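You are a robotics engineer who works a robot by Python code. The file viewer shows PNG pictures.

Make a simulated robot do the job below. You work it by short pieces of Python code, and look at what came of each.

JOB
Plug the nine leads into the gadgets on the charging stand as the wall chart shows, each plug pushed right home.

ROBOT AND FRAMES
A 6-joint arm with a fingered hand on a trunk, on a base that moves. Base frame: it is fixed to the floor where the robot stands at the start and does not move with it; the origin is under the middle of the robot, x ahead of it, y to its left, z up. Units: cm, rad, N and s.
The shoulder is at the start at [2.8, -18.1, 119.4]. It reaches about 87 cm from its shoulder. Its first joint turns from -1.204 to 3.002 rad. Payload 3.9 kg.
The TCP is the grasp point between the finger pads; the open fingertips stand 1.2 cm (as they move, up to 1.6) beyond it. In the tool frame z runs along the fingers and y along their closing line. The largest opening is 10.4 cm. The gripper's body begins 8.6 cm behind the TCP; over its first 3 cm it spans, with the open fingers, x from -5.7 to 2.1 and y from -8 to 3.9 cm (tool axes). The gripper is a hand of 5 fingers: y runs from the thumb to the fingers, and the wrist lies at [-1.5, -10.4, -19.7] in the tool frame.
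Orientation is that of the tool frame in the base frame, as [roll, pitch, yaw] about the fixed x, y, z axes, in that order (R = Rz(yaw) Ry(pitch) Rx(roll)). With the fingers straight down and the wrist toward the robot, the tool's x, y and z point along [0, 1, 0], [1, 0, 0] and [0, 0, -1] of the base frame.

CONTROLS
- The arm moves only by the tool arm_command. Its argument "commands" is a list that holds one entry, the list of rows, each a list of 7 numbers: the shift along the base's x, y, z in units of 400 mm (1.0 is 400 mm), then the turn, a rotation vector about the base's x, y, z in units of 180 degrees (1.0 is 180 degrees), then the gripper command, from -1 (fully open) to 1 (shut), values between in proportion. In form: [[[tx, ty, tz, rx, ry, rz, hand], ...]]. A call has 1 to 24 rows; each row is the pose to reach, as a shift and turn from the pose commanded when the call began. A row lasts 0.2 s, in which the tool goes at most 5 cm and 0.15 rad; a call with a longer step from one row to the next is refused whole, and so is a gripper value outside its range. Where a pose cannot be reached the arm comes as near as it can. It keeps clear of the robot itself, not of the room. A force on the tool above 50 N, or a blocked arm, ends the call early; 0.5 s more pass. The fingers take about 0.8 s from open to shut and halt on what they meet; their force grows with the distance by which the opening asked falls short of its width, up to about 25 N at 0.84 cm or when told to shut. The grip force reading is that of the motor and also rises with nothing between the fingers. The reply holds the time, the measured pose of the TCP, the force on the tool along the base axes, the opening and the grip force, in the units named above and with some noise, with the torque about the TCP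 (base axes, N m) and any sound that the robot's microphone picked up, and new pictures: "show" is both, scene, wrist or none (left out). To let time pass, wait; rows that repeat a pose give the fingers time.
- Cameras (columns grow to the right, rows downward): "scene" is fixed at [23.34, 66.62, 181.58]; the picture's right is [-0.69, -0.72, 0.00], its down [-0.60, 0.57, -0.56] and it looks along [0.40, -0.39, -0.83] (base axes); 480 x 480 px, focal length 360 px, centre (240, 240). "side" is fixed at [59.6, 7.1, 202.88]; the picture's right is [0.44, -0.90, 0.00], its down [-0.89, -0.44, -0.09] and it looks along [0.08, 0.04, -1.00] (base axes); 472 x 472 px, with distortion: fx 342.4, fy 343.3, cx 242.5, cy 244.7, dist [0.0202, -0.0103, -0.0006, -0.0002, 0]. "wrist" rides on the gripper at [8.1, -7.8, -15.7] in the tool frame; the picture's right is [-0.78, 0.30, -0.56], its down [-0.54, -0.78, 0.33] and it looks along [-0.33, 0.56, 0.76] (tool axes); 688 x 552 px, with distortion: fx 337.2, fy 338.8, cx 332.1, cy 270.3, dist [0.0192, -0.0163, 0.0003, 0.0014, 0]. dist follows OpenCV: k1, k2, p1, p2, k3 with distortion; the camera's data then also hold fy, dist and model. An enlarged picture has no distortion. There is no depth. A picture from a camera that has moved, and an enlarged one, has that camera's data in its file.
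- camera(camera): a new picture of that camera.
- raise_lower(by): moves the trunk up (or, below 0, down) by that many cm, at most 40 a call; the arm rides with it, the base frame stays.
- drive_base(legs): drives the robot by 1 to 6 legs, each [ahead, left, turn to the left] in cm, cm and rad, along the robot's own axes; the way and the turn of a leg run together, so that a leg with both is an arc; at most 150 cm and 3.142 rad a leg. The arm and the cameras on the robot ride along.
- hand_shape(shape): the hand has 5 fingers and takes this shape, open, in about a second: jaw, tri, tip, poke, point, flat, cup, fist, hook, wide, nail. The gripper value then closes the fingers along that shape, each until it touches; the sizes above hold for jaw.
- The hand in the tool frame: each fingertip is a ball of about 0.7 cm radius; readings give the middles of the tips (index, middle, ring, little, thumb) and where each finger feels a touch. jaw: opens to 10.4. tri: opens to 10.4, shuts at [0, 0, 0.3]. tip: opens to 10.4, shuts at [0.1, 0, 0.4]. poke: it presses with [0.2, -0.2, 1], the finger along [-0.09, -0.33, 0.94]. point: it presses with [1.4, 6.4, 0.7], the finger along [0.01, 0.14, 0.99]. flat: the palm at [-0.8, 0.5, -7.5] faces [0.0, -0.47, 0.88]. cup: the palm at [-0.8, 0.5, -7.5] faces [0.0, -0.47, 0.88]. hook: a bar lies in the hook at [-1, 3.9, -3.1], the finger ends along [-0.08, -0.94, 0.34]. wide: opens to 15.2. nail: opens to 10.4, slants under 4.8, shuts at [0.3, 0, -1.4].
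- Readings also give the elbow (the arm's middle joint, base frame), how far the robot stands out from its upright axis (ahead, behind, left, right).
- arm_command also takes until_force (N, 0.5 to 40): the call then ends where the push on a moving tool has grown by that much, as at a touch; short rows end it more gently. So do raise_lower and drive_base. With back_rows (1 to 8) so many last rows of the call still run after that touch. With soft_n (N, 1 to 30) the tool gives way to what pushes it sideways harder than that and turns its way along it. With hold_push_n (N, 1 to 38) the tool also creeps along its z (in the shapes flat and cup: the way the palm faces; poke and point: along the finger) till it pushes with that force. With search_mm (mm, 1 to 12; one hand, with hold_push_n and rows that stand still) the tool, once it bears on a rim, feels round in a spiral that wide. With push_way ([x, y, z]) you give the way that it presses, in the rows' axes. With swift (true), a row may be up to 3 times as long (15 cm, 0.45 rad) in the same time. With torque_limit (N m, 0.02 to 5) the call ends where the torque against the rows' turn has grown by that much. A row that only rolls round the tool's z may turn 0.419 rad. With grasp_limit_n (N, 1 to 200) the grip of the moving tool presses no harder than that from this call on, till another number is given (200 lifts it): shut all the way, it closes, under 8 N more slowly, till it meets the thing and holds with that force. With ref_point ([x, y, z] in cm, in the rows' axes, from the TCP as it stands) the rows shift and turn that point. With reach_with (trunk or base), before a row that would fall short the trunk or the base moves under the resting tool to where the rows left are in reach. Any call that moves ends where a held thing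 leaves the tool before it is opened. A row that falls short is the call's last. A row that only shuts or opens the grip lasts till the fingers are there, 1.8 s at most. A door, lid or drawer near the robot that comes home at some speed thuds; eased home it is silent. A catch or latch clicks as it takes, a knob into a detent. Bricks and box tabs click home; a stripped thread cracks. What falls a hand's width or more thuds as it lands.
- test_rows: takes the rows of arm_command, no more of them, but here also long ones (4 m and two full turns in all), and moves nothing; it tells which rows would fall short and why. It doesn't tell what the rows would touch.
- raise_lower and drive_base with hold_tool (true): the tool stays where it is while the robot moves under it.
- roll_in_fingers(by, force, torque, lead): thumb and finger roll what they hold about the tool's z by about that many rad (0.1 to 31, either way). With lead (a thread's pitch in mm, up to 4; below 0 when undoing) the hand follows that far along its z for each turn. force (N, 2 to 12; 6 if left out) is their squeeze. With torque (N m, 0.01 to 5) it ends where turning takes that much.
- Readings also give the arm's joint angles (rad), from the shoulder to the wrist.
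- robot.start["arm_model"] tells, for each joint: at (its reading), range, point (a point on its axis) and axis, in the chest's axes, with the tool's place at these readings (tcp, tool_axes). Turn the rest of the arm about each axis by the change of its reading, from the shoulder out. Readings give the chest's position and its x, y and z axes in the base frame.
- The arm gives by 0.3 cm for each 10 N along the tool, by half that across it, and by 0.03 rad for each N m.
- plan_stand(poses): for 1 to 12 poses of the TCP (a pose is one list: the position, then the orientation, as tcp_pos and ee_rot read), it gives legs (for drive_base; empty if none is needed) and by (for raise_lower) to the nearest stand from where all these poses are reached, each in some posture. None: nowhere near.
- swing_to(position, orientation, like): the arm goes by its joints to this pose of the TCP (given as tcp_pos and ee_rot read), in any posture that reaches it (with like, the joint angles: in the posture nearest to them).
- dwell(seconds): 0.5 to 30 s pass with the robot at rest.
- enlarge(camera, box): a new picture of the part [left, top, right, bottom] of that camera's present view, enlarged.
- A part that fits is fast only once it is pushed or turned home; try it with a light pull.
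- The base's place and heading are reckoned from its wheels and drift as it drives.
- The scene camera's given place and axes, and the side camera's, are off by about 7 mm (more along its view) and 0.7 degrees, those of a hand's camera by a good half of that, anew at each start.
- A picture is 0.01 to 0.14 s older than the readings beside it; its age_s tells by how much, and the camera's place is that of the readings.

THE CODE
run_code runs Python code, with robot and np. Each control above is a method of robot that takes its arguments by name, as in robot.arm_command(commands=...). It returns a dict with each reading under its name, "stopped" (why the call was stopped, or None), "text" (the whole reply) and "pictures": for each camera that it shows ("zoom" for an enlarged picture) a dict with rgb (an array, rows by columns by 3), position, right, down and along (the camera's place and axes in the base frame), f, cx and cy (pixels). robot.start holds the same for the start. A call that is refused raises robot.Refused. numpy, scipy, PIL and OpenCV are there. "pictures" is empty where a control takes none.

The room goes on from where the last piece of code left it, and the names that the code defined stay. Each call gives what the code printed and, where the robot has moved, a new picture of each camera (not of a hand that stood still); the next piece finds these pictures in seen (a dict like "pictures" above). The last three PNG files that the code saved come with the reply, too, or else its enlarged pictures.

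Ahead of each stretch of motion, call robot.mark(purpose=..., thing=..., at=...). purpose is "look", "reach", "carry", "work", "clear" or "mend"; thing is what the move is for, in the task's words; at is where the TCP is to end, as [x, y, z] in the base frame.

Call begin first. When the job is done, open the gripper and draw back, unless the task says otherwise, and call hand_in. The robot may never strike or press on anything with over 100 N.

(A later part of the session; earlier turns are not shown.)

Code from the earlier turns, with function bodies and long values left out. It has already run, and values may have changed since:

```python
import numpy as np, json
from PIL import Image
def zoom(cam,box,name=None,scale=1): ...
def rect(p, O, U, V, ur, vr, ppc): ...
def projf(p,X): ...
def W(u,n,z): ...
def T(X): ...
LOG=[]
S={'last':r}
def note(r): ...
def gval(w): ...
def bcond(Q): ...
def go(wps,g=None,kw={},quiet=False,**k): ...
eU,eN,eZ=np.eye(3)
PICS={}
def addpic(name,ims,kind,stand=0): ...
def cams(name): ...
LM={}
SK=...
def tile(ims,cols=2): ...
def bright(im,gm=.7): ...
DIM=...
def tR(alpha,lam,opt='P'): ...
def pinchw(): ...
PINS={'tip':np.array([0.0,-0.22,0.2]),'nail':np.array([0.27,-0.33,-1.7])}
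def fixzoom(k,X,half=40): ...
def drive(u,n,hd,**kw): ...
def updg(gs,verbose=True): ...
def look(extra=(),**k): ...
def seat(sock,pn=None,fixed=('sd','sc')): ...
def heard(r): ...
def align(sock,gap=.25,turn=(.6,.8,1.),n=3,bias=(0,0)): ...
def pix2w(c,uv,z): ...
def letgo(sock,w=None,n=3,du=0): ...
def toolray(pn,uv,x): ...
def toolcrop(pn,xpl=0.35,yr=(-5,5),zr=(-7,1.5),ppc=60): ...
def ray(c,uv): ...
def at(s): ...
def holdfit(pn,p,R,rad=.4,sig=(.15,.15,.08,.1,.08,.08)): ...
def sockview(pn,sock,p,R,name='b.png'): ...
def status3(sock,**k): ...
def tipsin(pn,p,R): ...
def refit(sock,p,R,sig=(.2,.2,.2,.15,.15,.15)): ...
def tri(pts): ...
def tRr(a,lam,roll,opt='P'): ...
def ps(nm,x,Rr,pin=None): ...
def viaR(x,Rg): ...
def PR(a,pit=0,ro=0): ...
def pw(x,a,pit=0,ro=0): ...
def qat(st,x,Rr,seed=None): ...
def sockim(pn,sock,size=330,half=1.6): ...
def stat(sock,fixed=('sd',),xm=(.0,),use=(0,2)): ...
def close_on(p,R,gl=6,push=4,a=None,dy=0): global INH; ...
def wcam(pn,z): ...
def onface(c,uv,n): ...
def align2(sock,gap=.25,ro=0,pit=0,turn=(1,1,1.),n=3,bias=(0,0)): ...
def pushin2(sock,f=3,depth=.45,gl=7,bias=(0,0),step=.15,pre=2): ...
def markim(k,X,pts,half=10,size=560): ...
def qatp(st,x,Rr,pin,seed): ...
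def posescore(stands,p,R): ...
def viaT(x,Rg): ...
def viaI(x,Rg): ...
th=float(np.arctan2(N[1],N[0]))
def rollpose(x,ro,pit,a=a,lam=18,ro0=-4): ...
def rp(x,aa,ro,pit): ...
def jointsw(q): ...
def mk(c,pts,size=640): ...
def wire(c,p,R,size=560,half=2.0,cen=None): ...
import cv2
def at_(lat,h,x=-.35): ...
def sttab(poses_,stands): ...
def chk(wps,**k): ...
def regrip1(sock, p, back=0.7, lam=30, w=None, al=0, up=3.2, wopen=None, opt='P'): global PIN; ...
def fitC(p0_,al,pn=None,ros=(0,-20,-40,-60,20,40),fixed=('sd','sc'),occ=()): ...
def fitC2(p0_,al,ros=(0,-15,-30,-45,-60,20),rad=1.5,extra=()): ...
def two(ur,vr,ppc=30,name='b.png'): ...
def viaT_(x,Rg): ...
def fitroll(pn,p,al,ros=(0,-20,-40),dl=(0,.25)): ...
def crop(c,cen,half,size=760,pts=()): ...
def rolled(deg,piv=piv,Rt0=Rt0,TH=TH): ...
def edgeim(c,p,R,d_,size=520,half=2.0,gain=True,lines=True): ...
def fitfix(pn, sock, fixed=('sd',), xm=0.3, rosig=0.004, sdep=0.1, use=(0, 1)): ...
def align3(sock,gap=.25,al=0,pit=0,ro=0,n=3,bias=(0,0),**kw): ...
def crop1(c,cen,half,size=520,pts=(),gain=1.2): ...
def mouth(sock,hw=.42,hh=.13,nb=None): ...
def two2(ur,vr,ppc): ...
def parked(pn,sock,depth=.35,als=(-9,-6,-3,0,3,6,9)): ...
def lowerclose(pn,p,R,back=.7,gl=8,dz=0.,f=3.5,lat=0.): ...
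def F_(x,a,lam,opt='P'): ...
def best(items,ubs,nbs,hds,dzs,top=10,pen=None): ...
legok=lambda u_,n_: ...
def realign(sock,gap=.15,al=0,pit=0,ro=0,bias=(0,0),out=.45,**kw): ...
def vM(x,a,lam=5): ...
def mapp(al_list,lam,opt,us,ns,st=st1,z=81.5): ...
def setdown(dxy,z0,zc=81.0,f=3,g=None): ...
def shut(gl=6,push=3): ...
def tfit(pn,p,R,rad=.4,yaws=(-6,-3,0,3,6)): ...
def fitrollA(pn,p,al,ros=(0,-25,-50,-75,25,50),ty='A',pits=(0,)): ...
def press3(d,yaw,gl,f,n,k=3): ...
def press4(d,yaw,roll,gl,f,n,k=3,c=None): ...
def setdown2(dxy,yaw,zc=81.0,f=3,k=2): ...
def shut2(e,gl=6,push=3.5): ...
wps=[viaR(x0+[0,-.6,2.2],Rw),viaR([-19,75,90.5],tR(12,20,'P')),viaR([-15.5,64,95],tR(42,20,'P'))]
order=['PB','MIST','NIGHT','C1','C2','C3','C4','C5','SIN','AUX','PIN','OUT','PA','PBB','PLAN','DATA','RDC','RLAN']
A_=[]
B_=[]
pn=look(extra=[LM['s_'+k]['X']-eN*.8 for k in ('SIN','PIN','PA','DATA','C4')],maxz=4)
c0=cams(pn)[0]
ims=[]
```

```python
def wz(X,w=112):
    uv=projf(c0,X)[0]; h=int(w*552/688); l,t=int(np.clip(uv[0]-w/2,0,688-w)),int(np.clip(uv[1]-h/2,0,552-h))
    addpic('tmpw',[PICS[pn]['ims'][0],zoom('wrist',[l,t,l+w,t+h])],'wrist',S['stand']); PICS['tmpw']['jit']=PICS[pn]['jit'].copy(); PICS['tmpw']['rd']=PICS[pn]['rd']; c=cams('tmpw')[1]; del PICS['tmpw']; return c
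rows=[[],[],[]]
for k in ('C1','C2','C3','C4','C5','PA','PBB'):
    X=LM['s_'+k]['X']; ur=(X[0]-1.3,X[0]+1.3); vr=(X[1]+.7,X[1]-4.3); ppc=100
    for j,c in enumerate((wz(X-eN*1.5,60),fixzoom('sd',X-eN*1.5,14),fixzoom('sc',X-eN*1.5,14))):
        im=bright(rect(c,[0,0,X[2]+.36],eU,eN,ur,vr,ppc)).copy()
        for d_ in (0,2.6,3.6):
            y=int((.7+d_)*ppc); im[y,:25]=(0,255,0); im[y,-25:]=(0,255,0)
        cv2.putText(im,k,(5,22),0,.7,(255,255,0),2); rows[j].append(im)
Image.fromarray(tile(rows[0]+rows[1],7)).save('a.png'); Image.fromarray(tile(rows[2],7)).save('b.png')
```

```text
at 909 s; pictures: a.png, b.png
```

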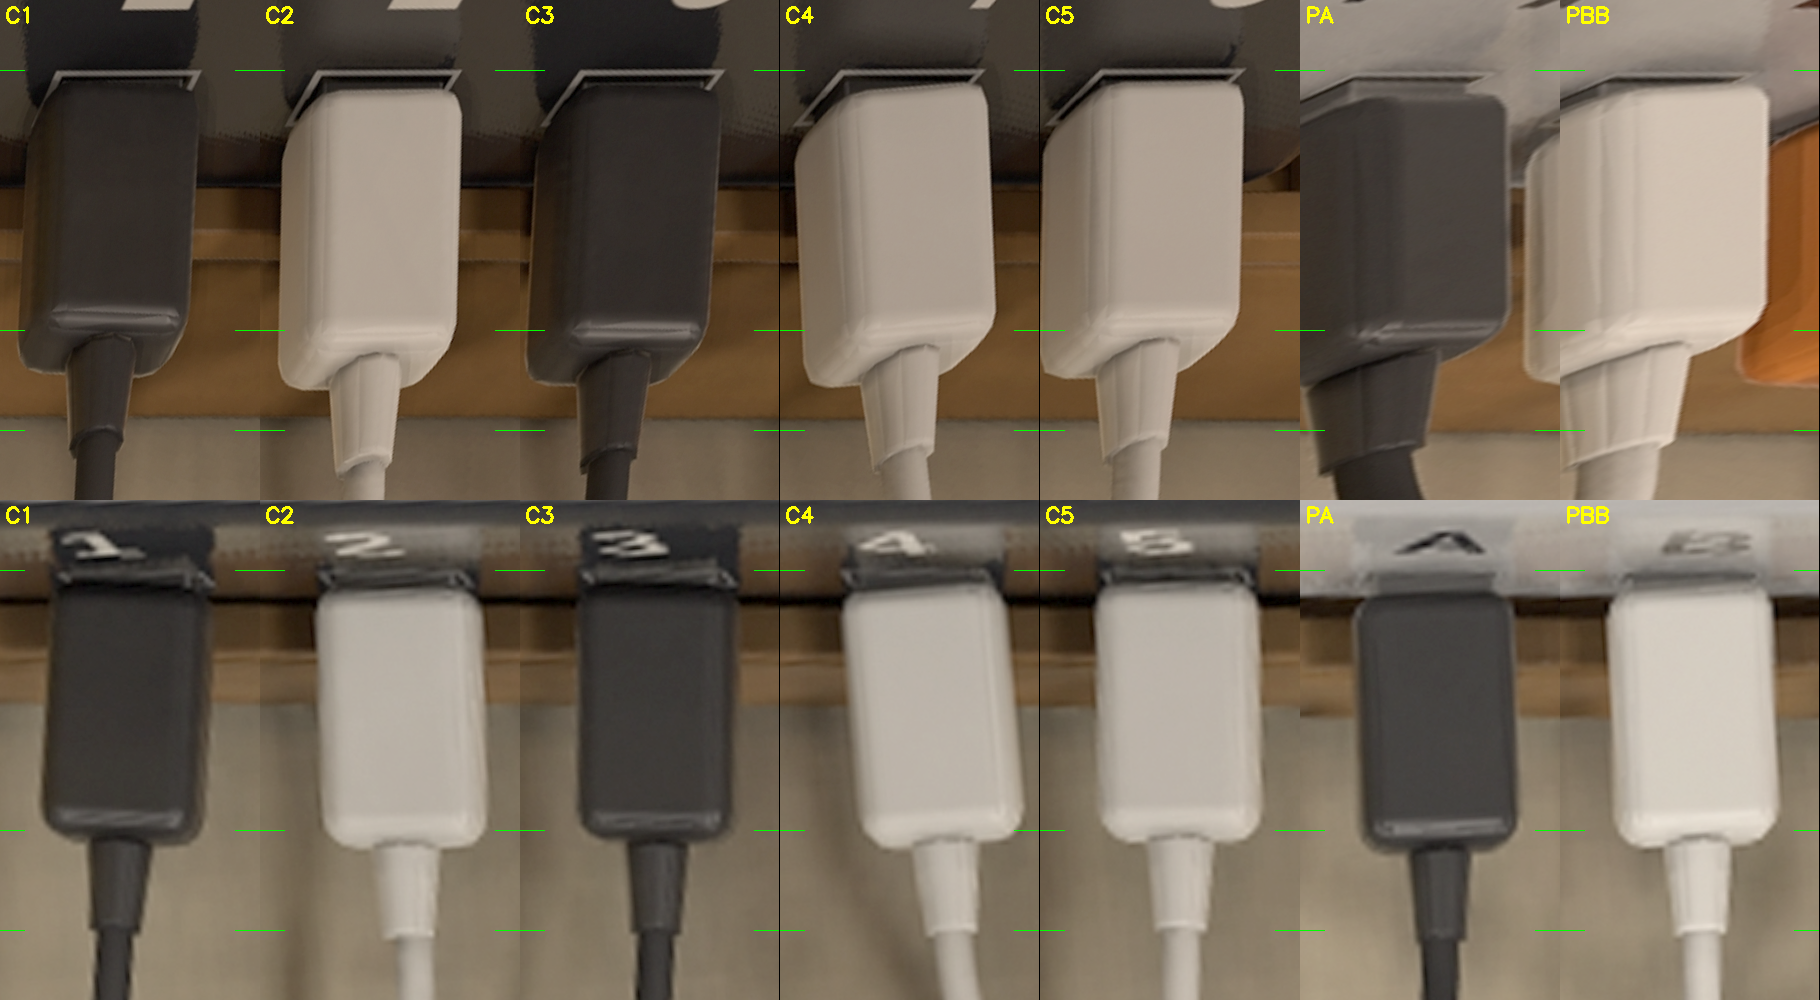

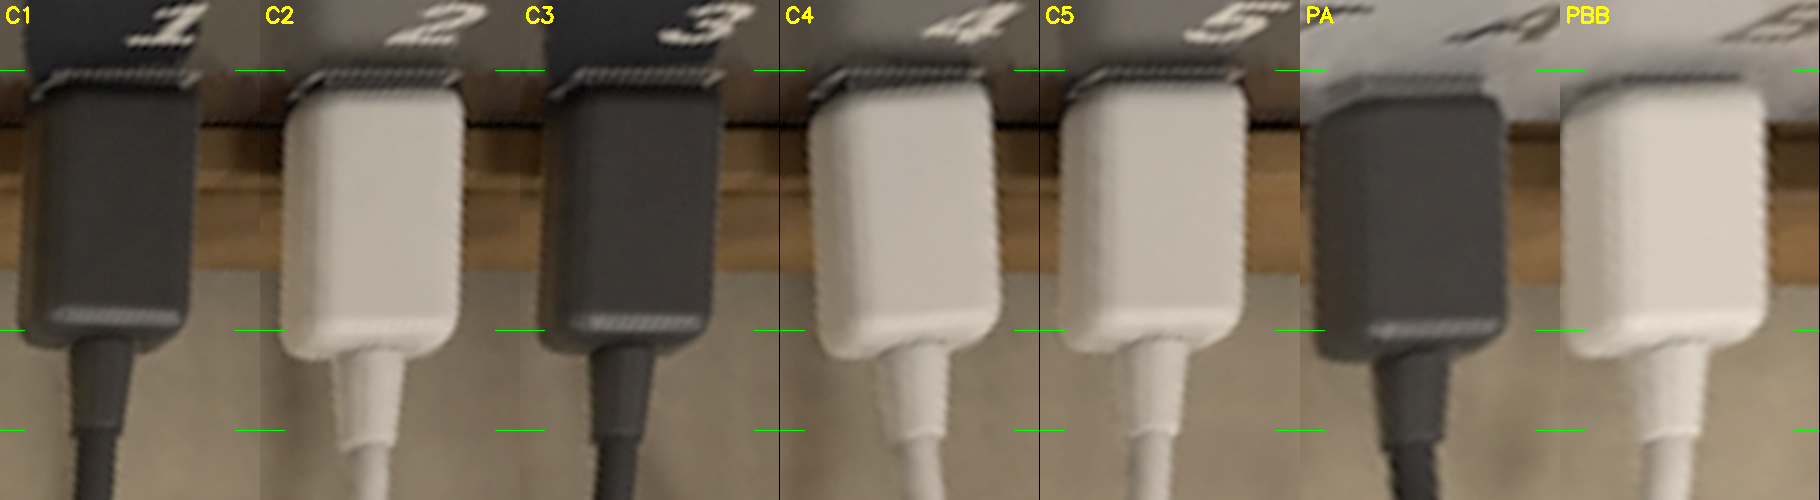

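```python
for j in list(range(122,135))+list(range(40,46))+list(range(343,348)):
    a=LOG[j]
    if 'ft_force' in a: print(j,a['clock'],np.round(T(a['tcp_pos']),2),np.round(T(a['ft_force']),1),np.round(T(a['mean force']),1) if 'mean force' in a else None,np.round(T(a['moment']),2),a['finger_force'],a['gripper_width'],a['shape'],heard(a),a['touch'] if 'touch' in a else None)
print([(a['clock'],heard(a)) for a in LOG if 'text' in a and heard(a)])
print({k:LM['s_'+k]['X'][0].round(2) for k in order})
```

```text
122 240.6 [28.25 78.95 84.75] [ 0.5 -4.   0.1] None [-0.03  0.    0.  ] 5.5 0.0 tip [] [[0.25, 0.09, 0.61], None, None, None, [-0.11, -0.52, 0.61]]
123 242.1 [28.02 78.91 84.52] [ 2.2 -7.1  0.5] [ 1.1 -6.4  0.4] [-0.01  0.02 -0.03] 5.0 0.0 tip [] [[0.27, 0.31, 0.57], None, None, None, [-0.12, -0.56, 0.6]]
124 243.4 [28.07 79.12 84.61] [  2.3 -10.7   0.2] [ 2.  -9.9  0.3] [-0.07  0.03 -0.02] 4.9 0.0 tip [] [[0.36, 0.4, 0.79], None, None, None, [-0.02, -0.41, 0.61]]
125 244.8 [27.8  79.17 84.45] [ 2.7 -9.9 -0.1] [  1.9 -10.3   0.3] [-0.07  0.01 -0.08] 5.3 0.0 tip [] [[0.31, 0.33, 0.75], None, None, None, [-0.14, -0.26, 0.6]]
126 246.5 [27.88 80.74 84.37] [ 1.  -1.5  2.3] None [ 0.01 -0.06  0.05] 0.1 2.11 tip [] [[-0.03, 2.52, 0.07], None, None, None, [-0.06, -2.66, -0.05]]
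127 248.5 [27.83 80.42 83.91] [1.5 0.2 0.6] [1.8 0.6 1.6] [ 0.02 -0.03  0.  ] 9.1 1.02 tip [] [[0.1, 0.87, 0.5], None, None, None, [0.12, -0.79, 0.25]]
128 250.8 [27.7  81.26 84.01] [  3.2 -11.8   0.7] [  2.5 -11.9  -0.7] [-0.05 -0.   -0.09] 17.1 0.88 tip [] [[0.07, 0.93, 0.56], None, None, None, [-0.14, -0.59, 0.11]]
129 252.4 [27.98 81.31 84.31] [ -0.5 -16.    0.5] [ -0.1 -15.    0.2] [-0.02 -0.02 -0.04] 19.7 0.79 tip ['heard: snap'] [[-0.03, 0.82, 0.37], None, None, None, [-0.09, -0.8, 0.32]]
130 253.8 [27.84 80.74 84.3 ] [ 0.4  4.1 -1.4] [ 0.2 -2.8 -0.9] [-0.01  0.    0.  ] 8.7 1.05 tip [] [[0.2, 0.7, 0.44], None, None, None, [0.38, -0.93, 0.22]]
131 256.4 [28.17 80.64 84.22] [-0.6  0.  -0.1] None [-0.02 -0.    0.05] 0.1 2.0 tip [] [[0.07, 2.38, 0.09], None, None, None, [0.32, -2.47, 0.11]]
132 257.9 [23.3  69.94 86.09] [-1.1 -1.   0.4] None [-0.04  0.01 -0.01] 0.1 2.05 tip [] None
133 258.9 [23.3  69.98 86.12] [-1.2  0.6 -1.3] None [-0.03 -0.02  0.04] 0.0 9.76 nail [] None
134 261.4 [23.57 70.14 81.7 ] [-1.3 -0.8  0.3] None [-0.    0.02 -0.01] 3.7 1.79 nail [] None
40 69.1 [30.78 79.85 84.32] [ 0.3 -0.   0.4] [ 0.1 -0.  -0.1] [-0.01  0.01 -0.01] 6.7 1.24 tip [] [[0.1, 0.88, 0.31], None, None, None, [0.1, -0.73, 0.29]]
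41 71.5 [30.79 80.69 84.51] [ 0.9 -2.9 -0.3] None [ 0.02  0.01 -0.03] 5.5 1.25 tip [] [[-0.02, 0.99, 0.45], None, None, None, [-0.01, -0.65, 0.4]]
42 72.9 [30.95 80.98 84.52] [ 2.6 -6.7  0. ] [ 2.  -5.5  0.4] [-0.03 -0.01 -0.05] 10.0 1.29 tip [] [[0.05, 1.07, 0.45], None, None, None, [-0.07, -0.64, 0.33]]
43 75.2 [31.   81.65 84.37] [  0.4 -13.1   1.2] [  1.6 -10.2   0.8] [-0.07 -0.04 -0.05] 15.1 1.25 tip ['heard: snap'] [[0.03, 1.04, 0.41], None, None, None, [-0.06, -0.62, 0.32]]
44 76.4 [30.89 81.23 84.59] [ 0.2  3.3 -1.4] [-0.2 -3.2  0.2] [-0.02 -0.01  0.03] 8.9 1.14 tip [] [[0.11, 0.87, 0.37], None, None, None, [0.25, -0.66, 0.22]]
45 78.1 [30.8  81.05 84.47] [-0.7 -0.5 -0.3] [ 0.1  0.9 -0.4] [ 0.02  0.05 -0.02] 0.1 2.05 tip [] None
343 689.9 [21.96 80.27 84.41] [-0.7  1.7  0.2] None [-0.03 -0.01 -0.03] 0.0 1.51 tip [] None
344 691.3 [22.04 80.23 84.45] [ 1.  -1.6 -0.9] [ 0.4 -0.3  0. ] [ 0.04  0.01 -0.03] 8.1 0.88 tip [] [[0.08, 0.54, 0.44], None, None, None, [0.02, -0.79, 0.31]]
345 693.6 [22.09 80.98 84.36] [ -0.1 -13.3   2.3] [  1.8 -10.8   1.4] [-0.04 -0.   -0.03] 20.2 0.8 tip ['heard: snap'] [[0.1, 0.64, 0.32], None, None, None, [-0.22, -0.59, 0.24]]
346 695.2 [21.83 80.32 84.3 ] [-0.4  3.6  0.2] [-0.1 -2.3  0.8] [-0.    0.02  0.  ] 9.4 0.76 tip [] [[0.21, 0.59, 0.39], None, None, None, [0.46, -0.69, 0.28]]
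347 696.9 [21.85 80.28 84.4 ] [ 0.1 -0.2 -0.5] None [ 0.01  0.03 -0.02] 0.0 1.56 tip [] None
[(39.7, ['heard: snap']), (75.2, ['heard: snap']), (99.8, ['heard: snap']), (140.2, ['heard: snap']), (159.7, ['heard: snap']), (184.4, ['heard: snap']), (252.4, ['heard: snap']), (355.5, ['heard: snap']), (381.8, ['heard: snap']), (415.0, ['heard: snap']), (533.7, ['heard: snap']), (693.6, ['heard: snap']), (733.4, ['heard: snap']), (774.9, ['heard: snap']), (822.6, ['heard: snap']), (855.0, ['heard: snap']), (878.2, ['heard: snap']), (903.1, ['heard: snap'])]
{'PB': np.float64(-38.45), 'MIST': np.float64(-28.99), 'NIGHT': np.float64(-19.82), 'C1': np.float64(-11.77), 'C2': np.float64(-8.67), 'C3': np.float64(-5.62), 'C4': np.float64(-2.53), 'C5': np.float64(0.57), 'SIN': np.float64(9.97), 'AUX': np.float64(13.06), 'PIN': np.float64(22.22), 'OUT': np.float64(25.32), 'PA': np.float64(28.42), 'PBB': np.float64(31.51), 'PLAN': np.float64(34.61), 'DATA': np.float64(43.0), 'RDC': np.float64(52.21), 'RLAN': np.float64(55.31)}
at 909 s; pictures: none, as the robot has not moved
```

```python
XA=LM['s_PA']['X']; print(XA, LOG[129]['robot x, y, heading'],T(list(LOG[129]['robot x, y, heading'][:2])+[0]),np.degrees(LOG[129]['robot x, y, heading'][2]-th),LOG[129]['joint angles'],LOG[129]['trunk travel left (down, up)'],LOG[129]['fingertips'])
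def Ft(x,a,lam):
    Rg=tR(a,lam,'P'); return lambda st: posescore(st,np.array(x,float)-Rg@PINS['tip'],Rg)
items=[('press',Ft((XA[0],80.2,84.3),0,28)),('hover',Ft((XA[0],78,88),0,28)),('back',Ft((XA[0]-3,68,94),25,24))]
best(items,(-10,-5,0,5,10),(15,18),(20,30.6),(12,),top=20,pen=legok)
two((14,46),(88,60),30,'b.png')
```

```text
[28.415 83.142 84.252] [11.16, 25.63, 0.478] [-19.817  19.717   0.   ] 6.0618934724841065 [0.628, 0.424, 0.0, 1.178, -0.267, -1.419, 1.607] [-30.2, 15.5] [[-0.06, 1.22, 0.5], [-0.79, -0.22, -5.84], [-2.53, -0.37, -6.61], [-3.68, -0.56, -6.97], [-0.09, -1.28, 0.28]]
                         ['press', 'hover', 'back']
(5, 15, 20, 12) [0.48 0.55 0.45]
(0, 15, 20, 12) [0.48 0.54 0.37]
(5, 18, 20, 12) [0.52 0.51 0.34]
(10, 15, 31, 12) [0.51 0.41 0.33]
(10, 18, 31, 12) [0.5  0.37 0.33]
(0, 18, 20, 12) [0.52 0.53 0.32]
(5, 15, 31, 12) [0.51 0.43 0.26]
(-5, 15, 20, 12) [0.46 0.52 0.25]
(5, 18, 31, 12) [0.53 0.39 0.23]
(-5, 18, 20, 12) [0.51 0.53 0.18]
(10, 15, 20, 12) [0.44 0.47 0.09]
(10, 18, 20, 12) [ 0.42  0.36 -0.06]
(-5, 18, 31, 12) [ 0.45  0.36 -1.  ]
(-5, 15, 31, 12) [ 0.45  0.41 -1.  ]
(-10, 18, 20, 12) [ 0.48  0.49 -1.  ]
(-10, 18, 31, 12) [ 0.41  0.28 -1.  ]
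(0, 15, 31, 12) [ 0.48  0.47 -1.  ]
(0, 18, 31, 12) [ 0.5   0.43 -1.  ]
(-10, 15, 20, 12) [ 0.44  0.49 -1.  ]
(-10, 15, 31, 12) [ 0.41  0.34 -1.  ]
at 909 s; pictures: b.png
```

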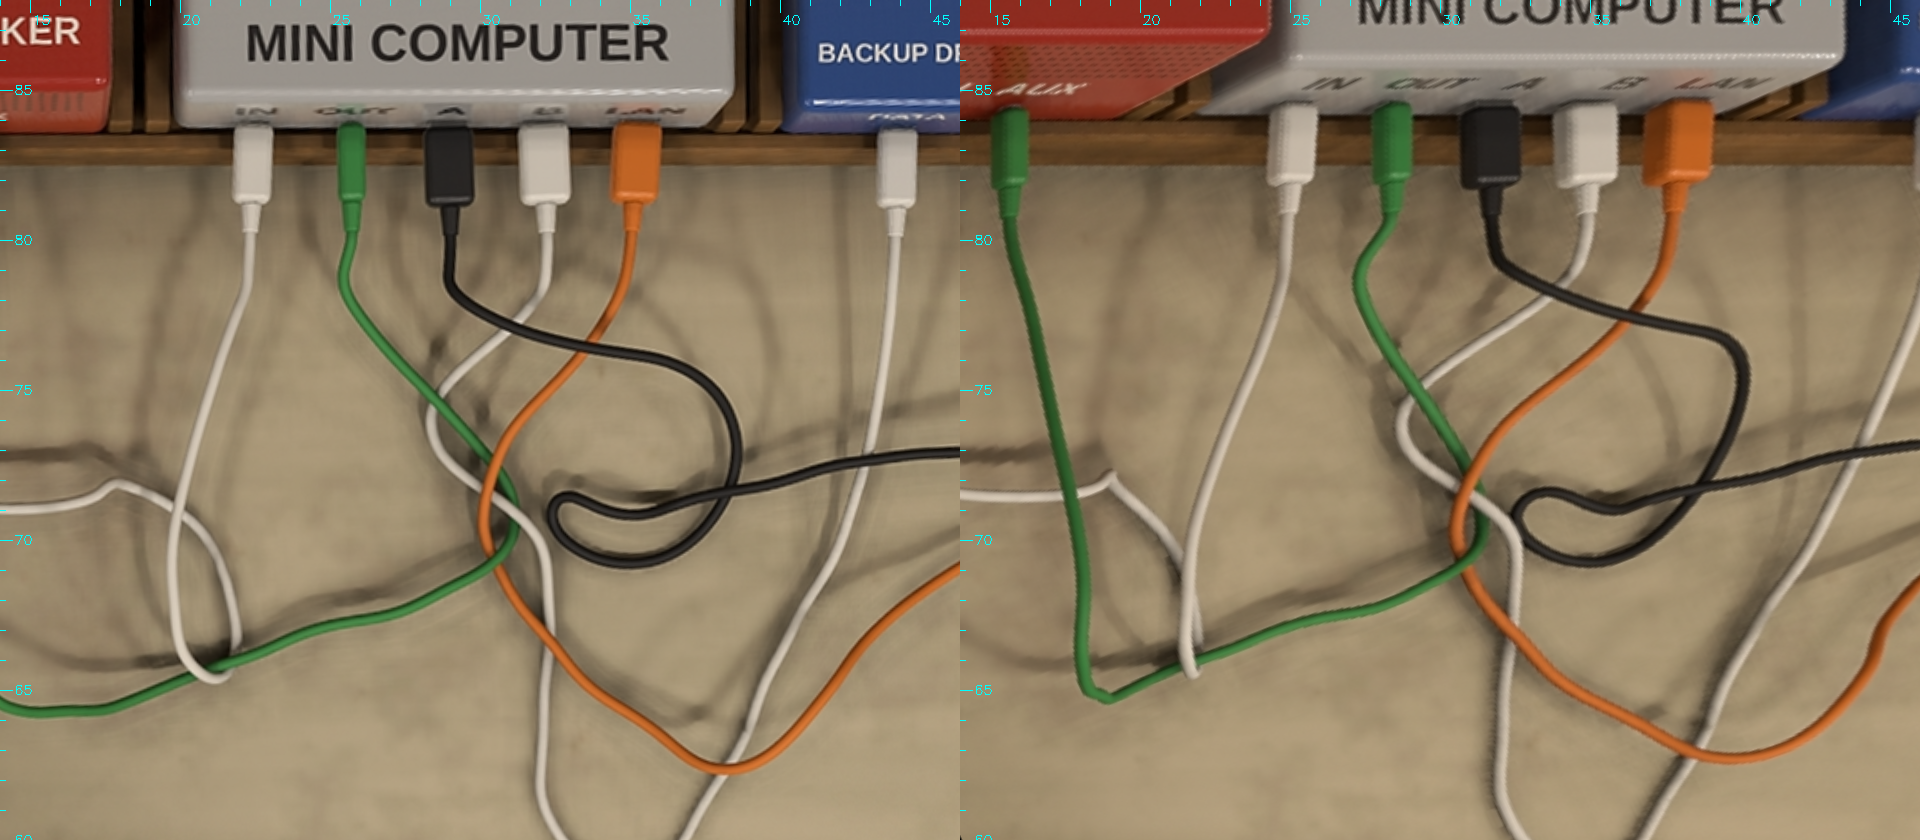

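```python
Rg=tR(0,28,'P')
robot.mark(purpose='reach',thing='black lead USB plug in computer socket A, to push it right home',at=list(W(XA[0],79.6,86.2)))
r=drive(-1.6,14.5,21.6)
note(robot.hand_shape(shape='tip')); S['g']=-1.; PIN=PINS['tip']; S['ty']='A'
pn=look(); print(pinchw())
wps=[viaR([XA[0]-.3,71,91.5],tR(12,25,'P')),viaR([XA[0],78.3,87.8],Rg),viaR([XA[0],79.6,86.2],Rg)]
Q=chk(wps,vmax=3.2)
```

```text
base [-0.625 14.156] hd 21.0 None [-15.403750697019444, -30.355119886177967, -0.18480888156922481]
w314 n 19 jit [-0.314  0.349 -0.059  0.    -0.001  0.006] tool [28.465 58.645 93.701]
stand [ 0.832 -0.615 -0.021  0.001 -0.    -0.02 ] 19 jit [-0.002  0.003 -0.019 -0.001 -0.001  0.   ]
[28.371 58.66  93.567]
rows 8 err 0.0001 margin 0.24 min|j6| 1.31 maxstep 0.21 end [ 0.385  0.286  1.131 -0.501 -1.308  2.085]
cond [-0.1  -0.16 -0.24 -0.32 -0.38 -0.42 -0.42 -0.38 -0.36] q2min 0.29 body 0.42
every row is in reach
fingertips at the last pose, as now bent (base frame): [[86.9, -1.5, 86.1], [81.8, 3.2, 90.0], [79.9, 2.8, 89.9], [78.6, 2.3, 90.0], [82.4, 9.5, 86.1]]
at 913 s; pictures: scene, wrist, side, 3851_zoom.png, 3852_zoom.png, 3853_zoom.png
```

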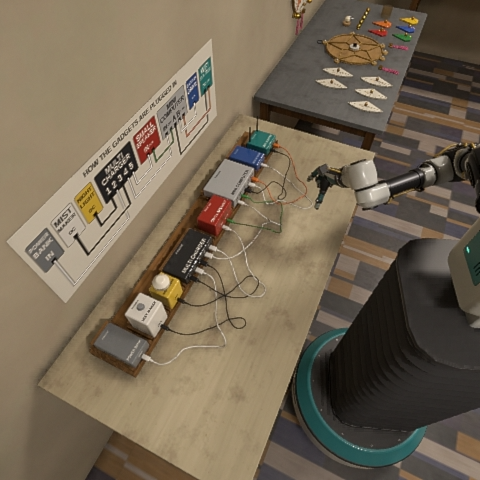

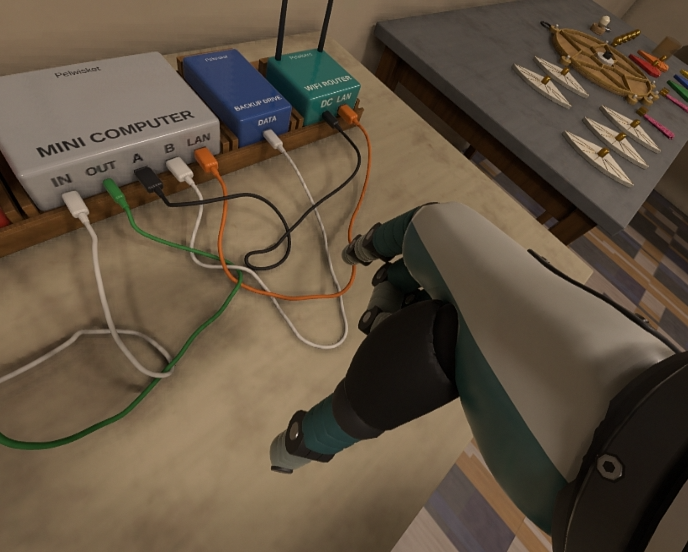

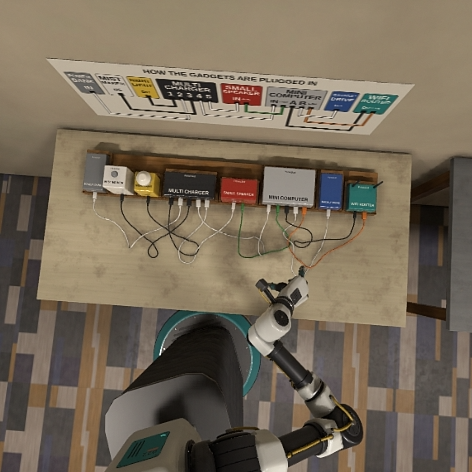

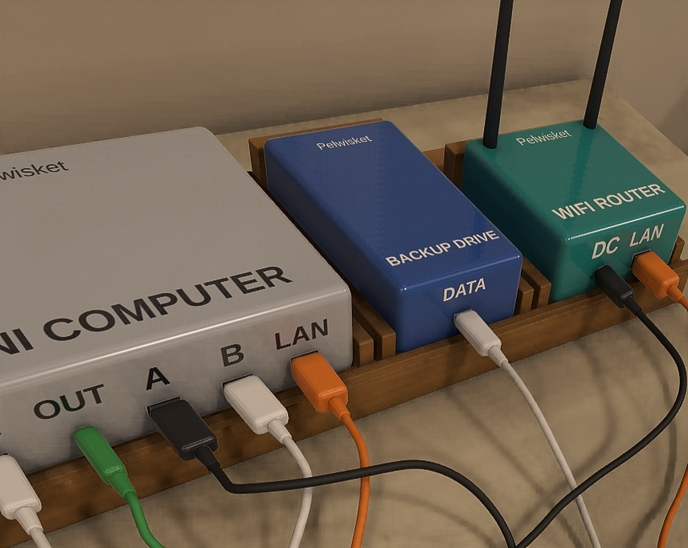

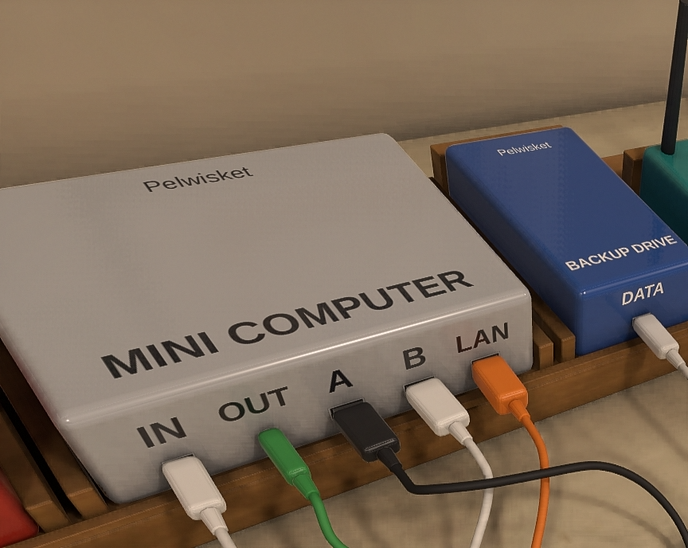

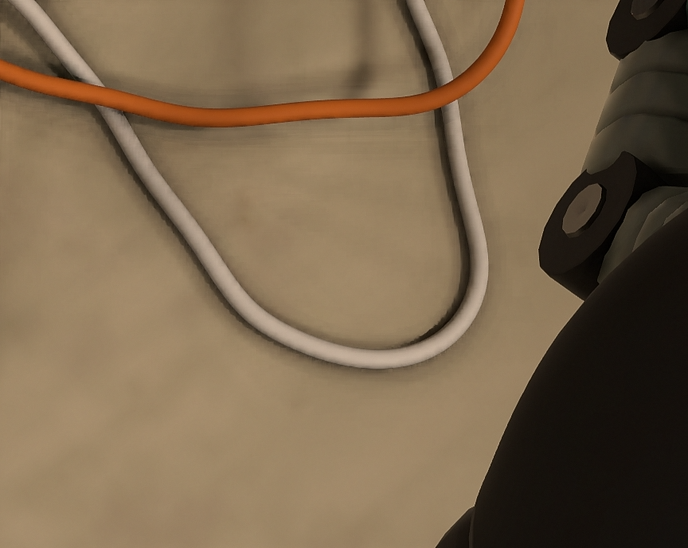

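```python
def cmpseats(ks,name='a.png'):
    global c0
    c0=cams(pn)[0]; ims=[]
    for k in ks:
        X=LM['s_'+k]['X']; d=DIM[SK[k]]; ur=(X[0]-1.2,X[0]+1.2); vr=(X[1]+.7,X[1]-4.1); ppc=100
        im=bright(rect(wz(X-eN*1.5,60),[0,0,X[2]+d['h']/2-.065],eU,eN,ur,vr,ppc)).copy()
        for d_ in (0,2.6,3.6):
            y=int((.7+d_)*ppc); im[y,:25]=(0,255,0); im[y,-25:]=(0,255,0)
        cv2.putText(im,k,(5,22),0,.7,(255,255,0),2); ims.append(im)
    Image.fromarray(tile(ims,len(ims))).save(name)
ks=('PIN','OUT','PA','PBB','PLAN','DATA','RDC','RLAN')
cmpseats(ks)
for k in ks: seat(k,pn)
```

```text
PIN gap 0.14 off [-0.061  0.016] [-2.  -0.3 -0.5] [0.4, 0.58, 0.72]
OUT gap 0.07 off [0.036 0.01 ] [ 0.3 -0.4  0.1] [0.53, 0.65, 0.69]
PA gap 0.05 off [0.063 0.035] [2.8 3.6 1.2] [0.46, 0.53, 0.53]
PBB gap 0.12 off [0.056 0.002] [ 1.6  0.  -1.1] [0.45, 0.6, 0.87]
PLAN gap 0.07 off [-0.092  0.026] [-2.3 -0.6 -0.4] [0.53, 0.24, 0.52]
DATA gap -0.04 off [-0.014 -0.048] [-0.5  2.2 -1.4] [0.72, 0.76, 0.78]
RDC gap 0.01 off [-0.033  0.005] [-2.3 -2.2 -0.2] [0.5, 0.41, 0.45]
RLAN gap 0.06 off [ 0.117 -0.118] [ 1.7  1.6 -0.1] [0.37, 0.44, 0.41]
at 913 s; pictures: a.png
```

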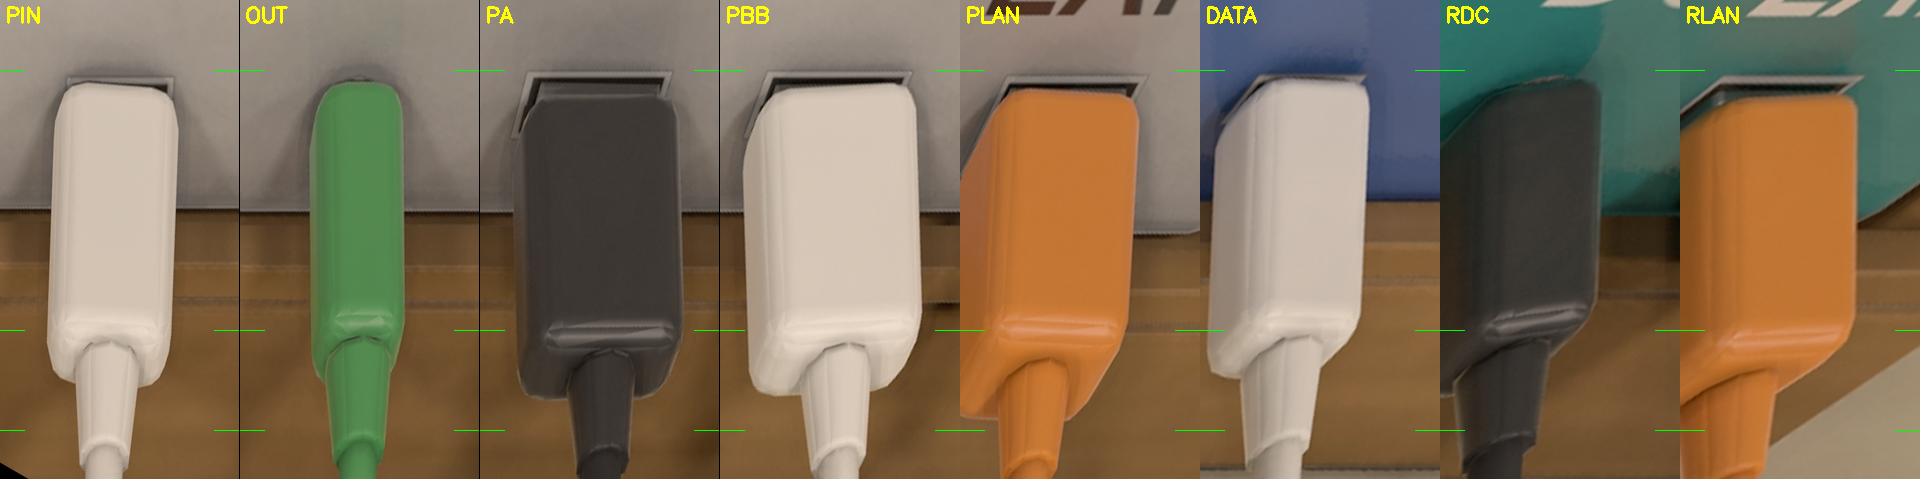

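```python
def cmpside(ks,name='b.png',n=6):
    ims=[]
    for k in ks:
        X=LM['s_'+k]['X']; d=DIM[SK[k]]; ur=(X[0]-1.05,X[0]+1.05); vr=(X[1]+.7,X[1]-4.1); ppc=100
        im=np.mean([rect(fixzoom('sd',X-eN*1.5,14),[0,0,X[2]+d['h']/2-.065],eU,eN,ur,vr,ppc) for _ in range(2)],0).astype(np.uint8).copy()
        for d_ in (0,2.6,3.6):
            y=int((.7+d_)*ppc); im[y,:25]=(0,255,0); im[y,-25:]=(0,255,0)
        cv2.putText(im,k,(5,22),0,.7,(255,255,0),2); ims.append(im)
    Image.fromarray(tile(ims,n)).save(name)
cmpside(('PB','SIN','PIN','DATA','MIST','NIGHT','RDC','AUX','OUT','PLAN','RLAN','PA','PBB','C1','C2','C3','C4','C5'),n=9)
```

```text
at 913 s; pictures: b.png
```

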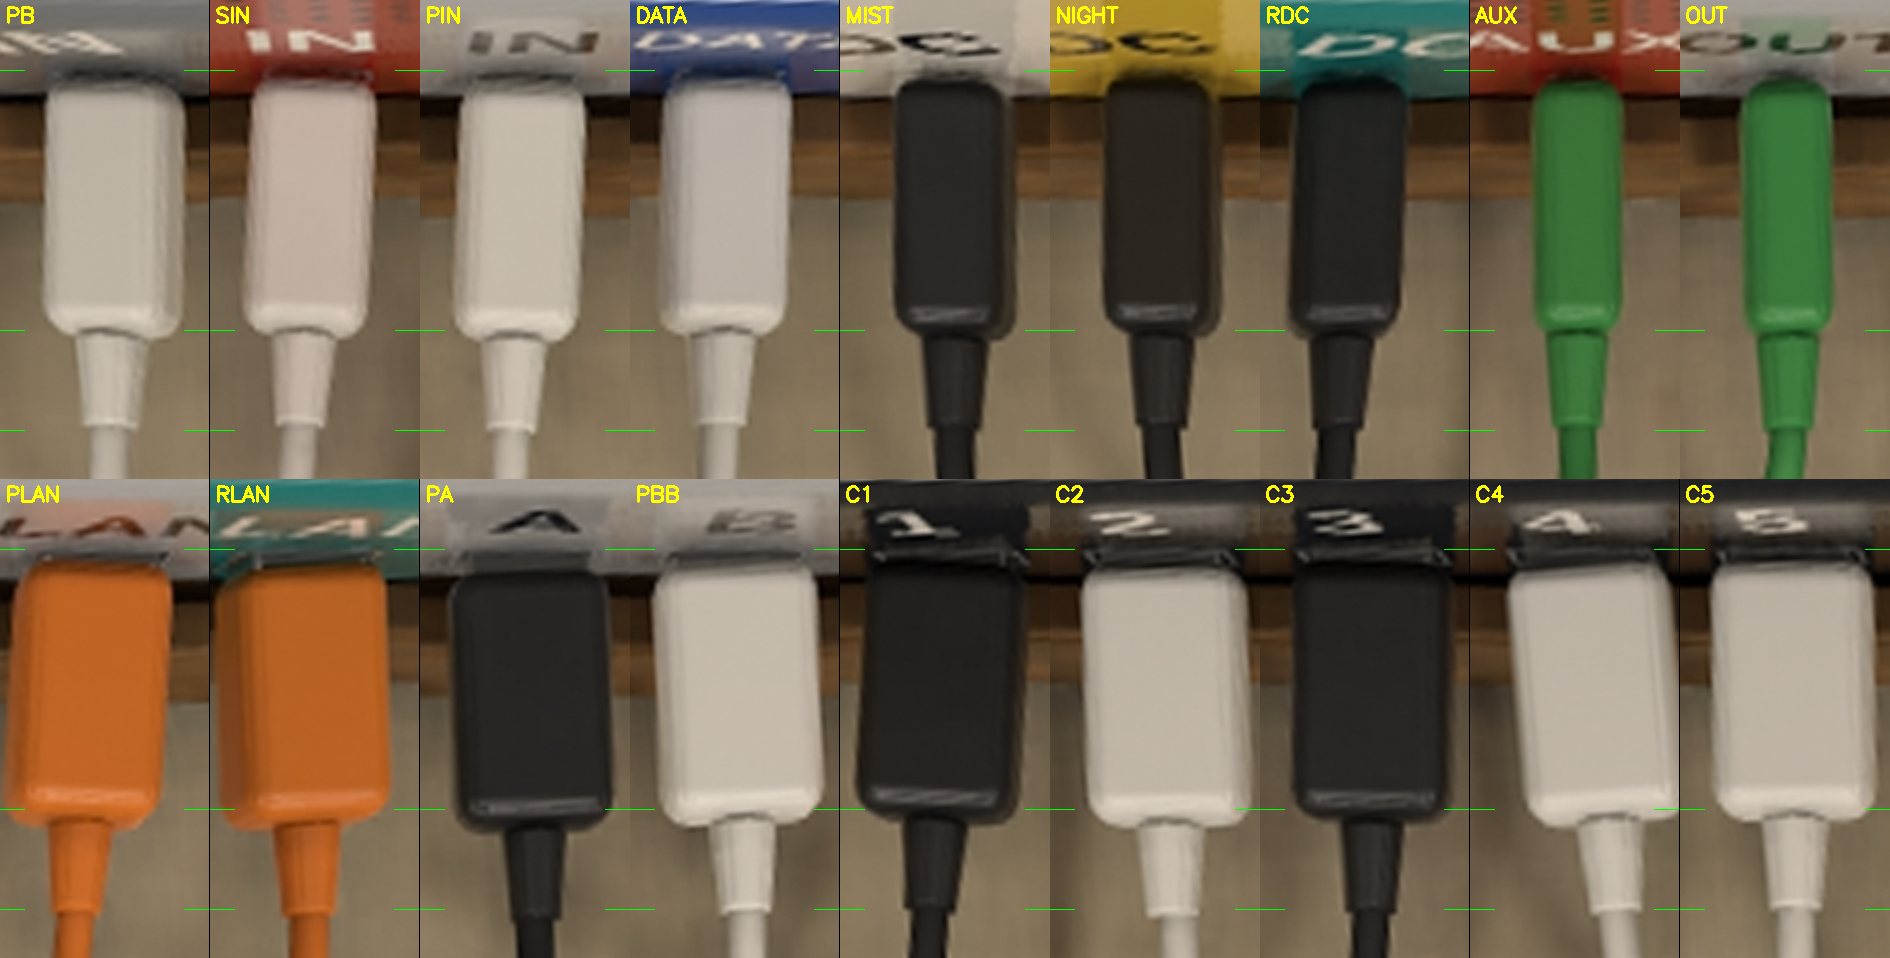

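```python
assert bcond(Q).max()<-.08 and Q[:,3].min()>.5
r=go(wps,gval(1.25),gwin=(0,.5),vmax=3.2)
pn=look(); p,R=parked(pn,'PA',.8,als=(-2,1,4))
```

```text
t 915.4 tcp [27.035 80.167 86.38 ] F [-0.032 -0.632 -0.8  ] w 1.37 gf 0.0 q [ 0.384  0.283  1.148 -0.503 -1.321  2.08 ] stop None
    ["joints allow a turn about the tool's z of: [1.222, -1.571]"]
w315 n 16 jit [-0.039 -0.098  0.125 -0.001  0.001  0.   ] tool [28.417 79.535 86.459]
parked 3.82 [28.533 81.7   84.133] [2.1 3.  0.1] [0.94] tip-socket [ 0.038  0.769 -0.005] tips [-1.949 -0.844  2.341 -2.005  1.509  2.414]
at 915 s; pictures: scene, wrist, side, a.png
```

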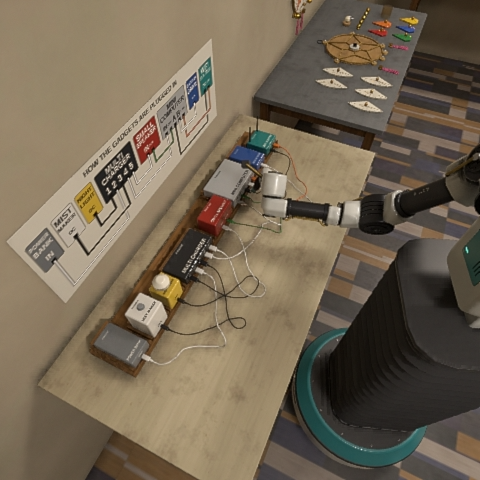

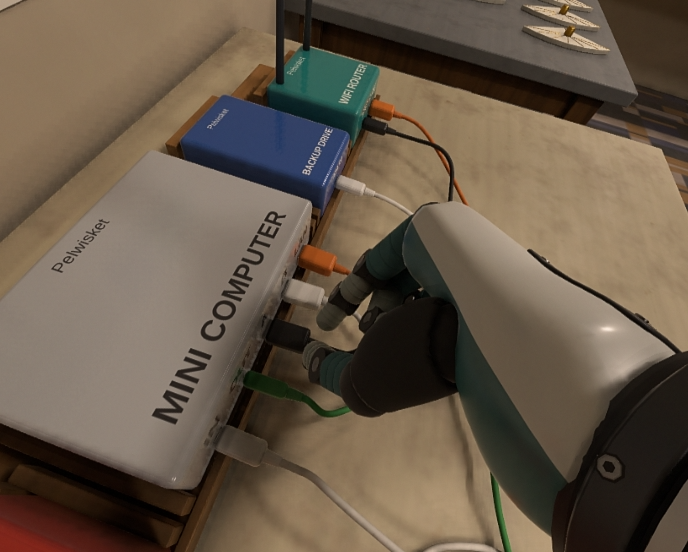

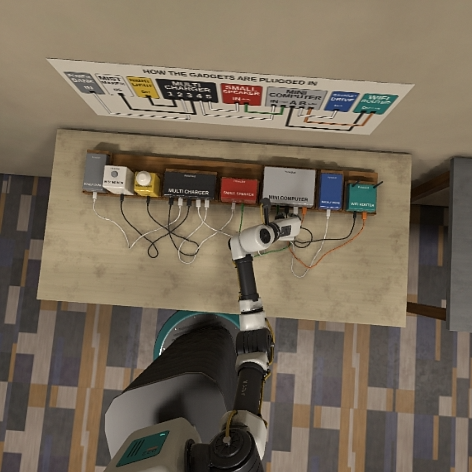

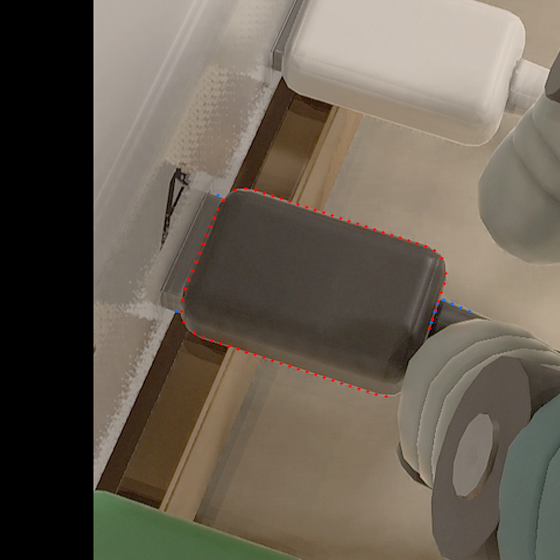

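```python
r=lowerclose(pn,p,R,back=2.0,gl=7,dz=.08)
pn=look(); p,R=parked(pn,'PA',.8,als=(-2,1,4))
```

```text
shift [ 0.324  0.108 -2.296]
t 917.0 tcp [27.299 80.376 83.97 ] F [-0.554 -0.32   0.   ] w 1.11 gf 0.0 q [ 0.396  0.276  1.051 -0.524 -1.244  2.124] stop None
    ['touch: [-, -, -, -, [0.5, -0.99, 0.62]]', "joints allow a turn about the tool's z of: [1.396, -1.571]"]
t 918.3 tcp [27.461 80.269 84.   ] F [ 0.272 -1.502  0.3  ] w 0.59 gf 2.9 q [ 0.394  0.276  1.049 -0.524 -1.244  2.126] stop None
    ['mean force: [-0.96, -0.34, 0.14]', 'touch: [[0.5, 0.43, 0.39], -, -, -, [0.31, -0.66, 0.33]]', "joints allow a turn about the tool's z of: [1.396, -1.571]"]
w316 n 17 jit [-0.006 -0.152  0.084 -0.001  0.    -0.001] tool [28.728 79.713 83.988]
parked 3.82 [28.539 81.711 84.167] [2.2 1.7 0.7] [0.84] tip-socket [ 0.038  0.781 -0.021] tips [-1.881 -0.78  -0.238 -2.012  1.007 -0.178]
at 918 s; pictures: scene, wrist, side, a.png
```

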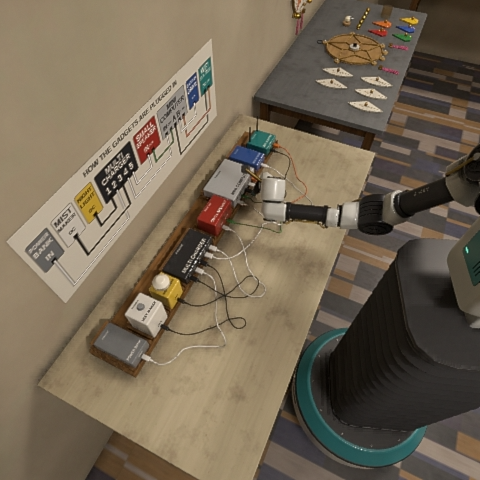

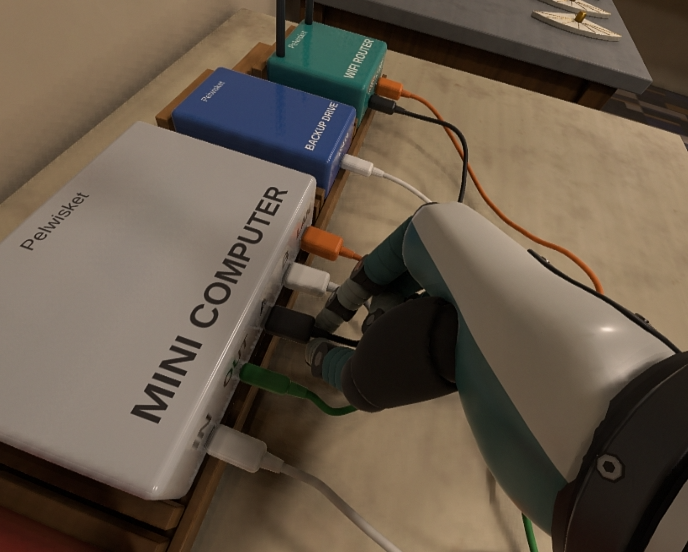

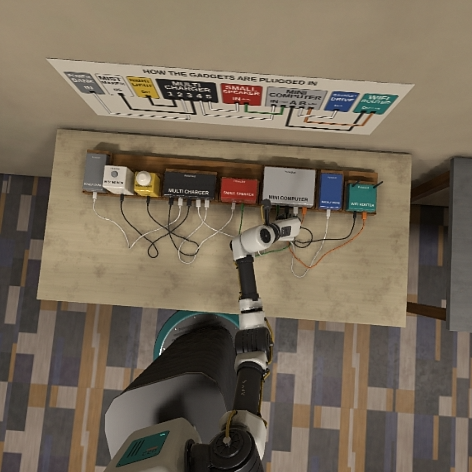

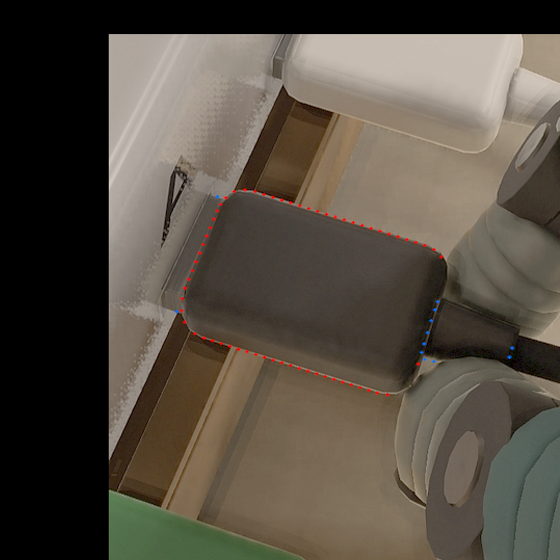

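```python
robot.mark(purpose='work',thing='black lead USB plug in computer socket A, pushed right home',at=list(W(*(T(S['last']['tcp_pos'])+[0,.4,.2]))))
r=press4((-.08,.24),0,0,13,18,10,k=2)
pn=look(); p,R=parked(pn,'PA',.85,als=(-2,1,4)); print(r['touch'])
```

```text
t 920.5 tcp [27.51  80.669 84.06 ] F [  1.909 -17.384  -0.2  ] M [-0.035 -0.008 -0.09 ] mean [  2.125 -15.043  -0.85 ] gf 13.1 tips [0.09, 0.58, 0.37] [-0.23, -0.81, 0.17] [] None
w317 n 15 jit [ 0.04  -0.127  0.162 -0.001  0.     0.002] tool [28.916 80.049 84.032]
parked 3.99 [28.664 81.809 84.221] [ 7.8  0.9 -0.1] [0.88] tip-socket [-0.051  0.861  0.006] tips [-1.741 -0.594 -0.289 -1.919  0.835 -0.255]
[[0.36, 0.53, 0.36], None, None, None, [-0.03, -0.39, 0.09]]
at 921 s; pictures: scene, wrist, side, a.png
```

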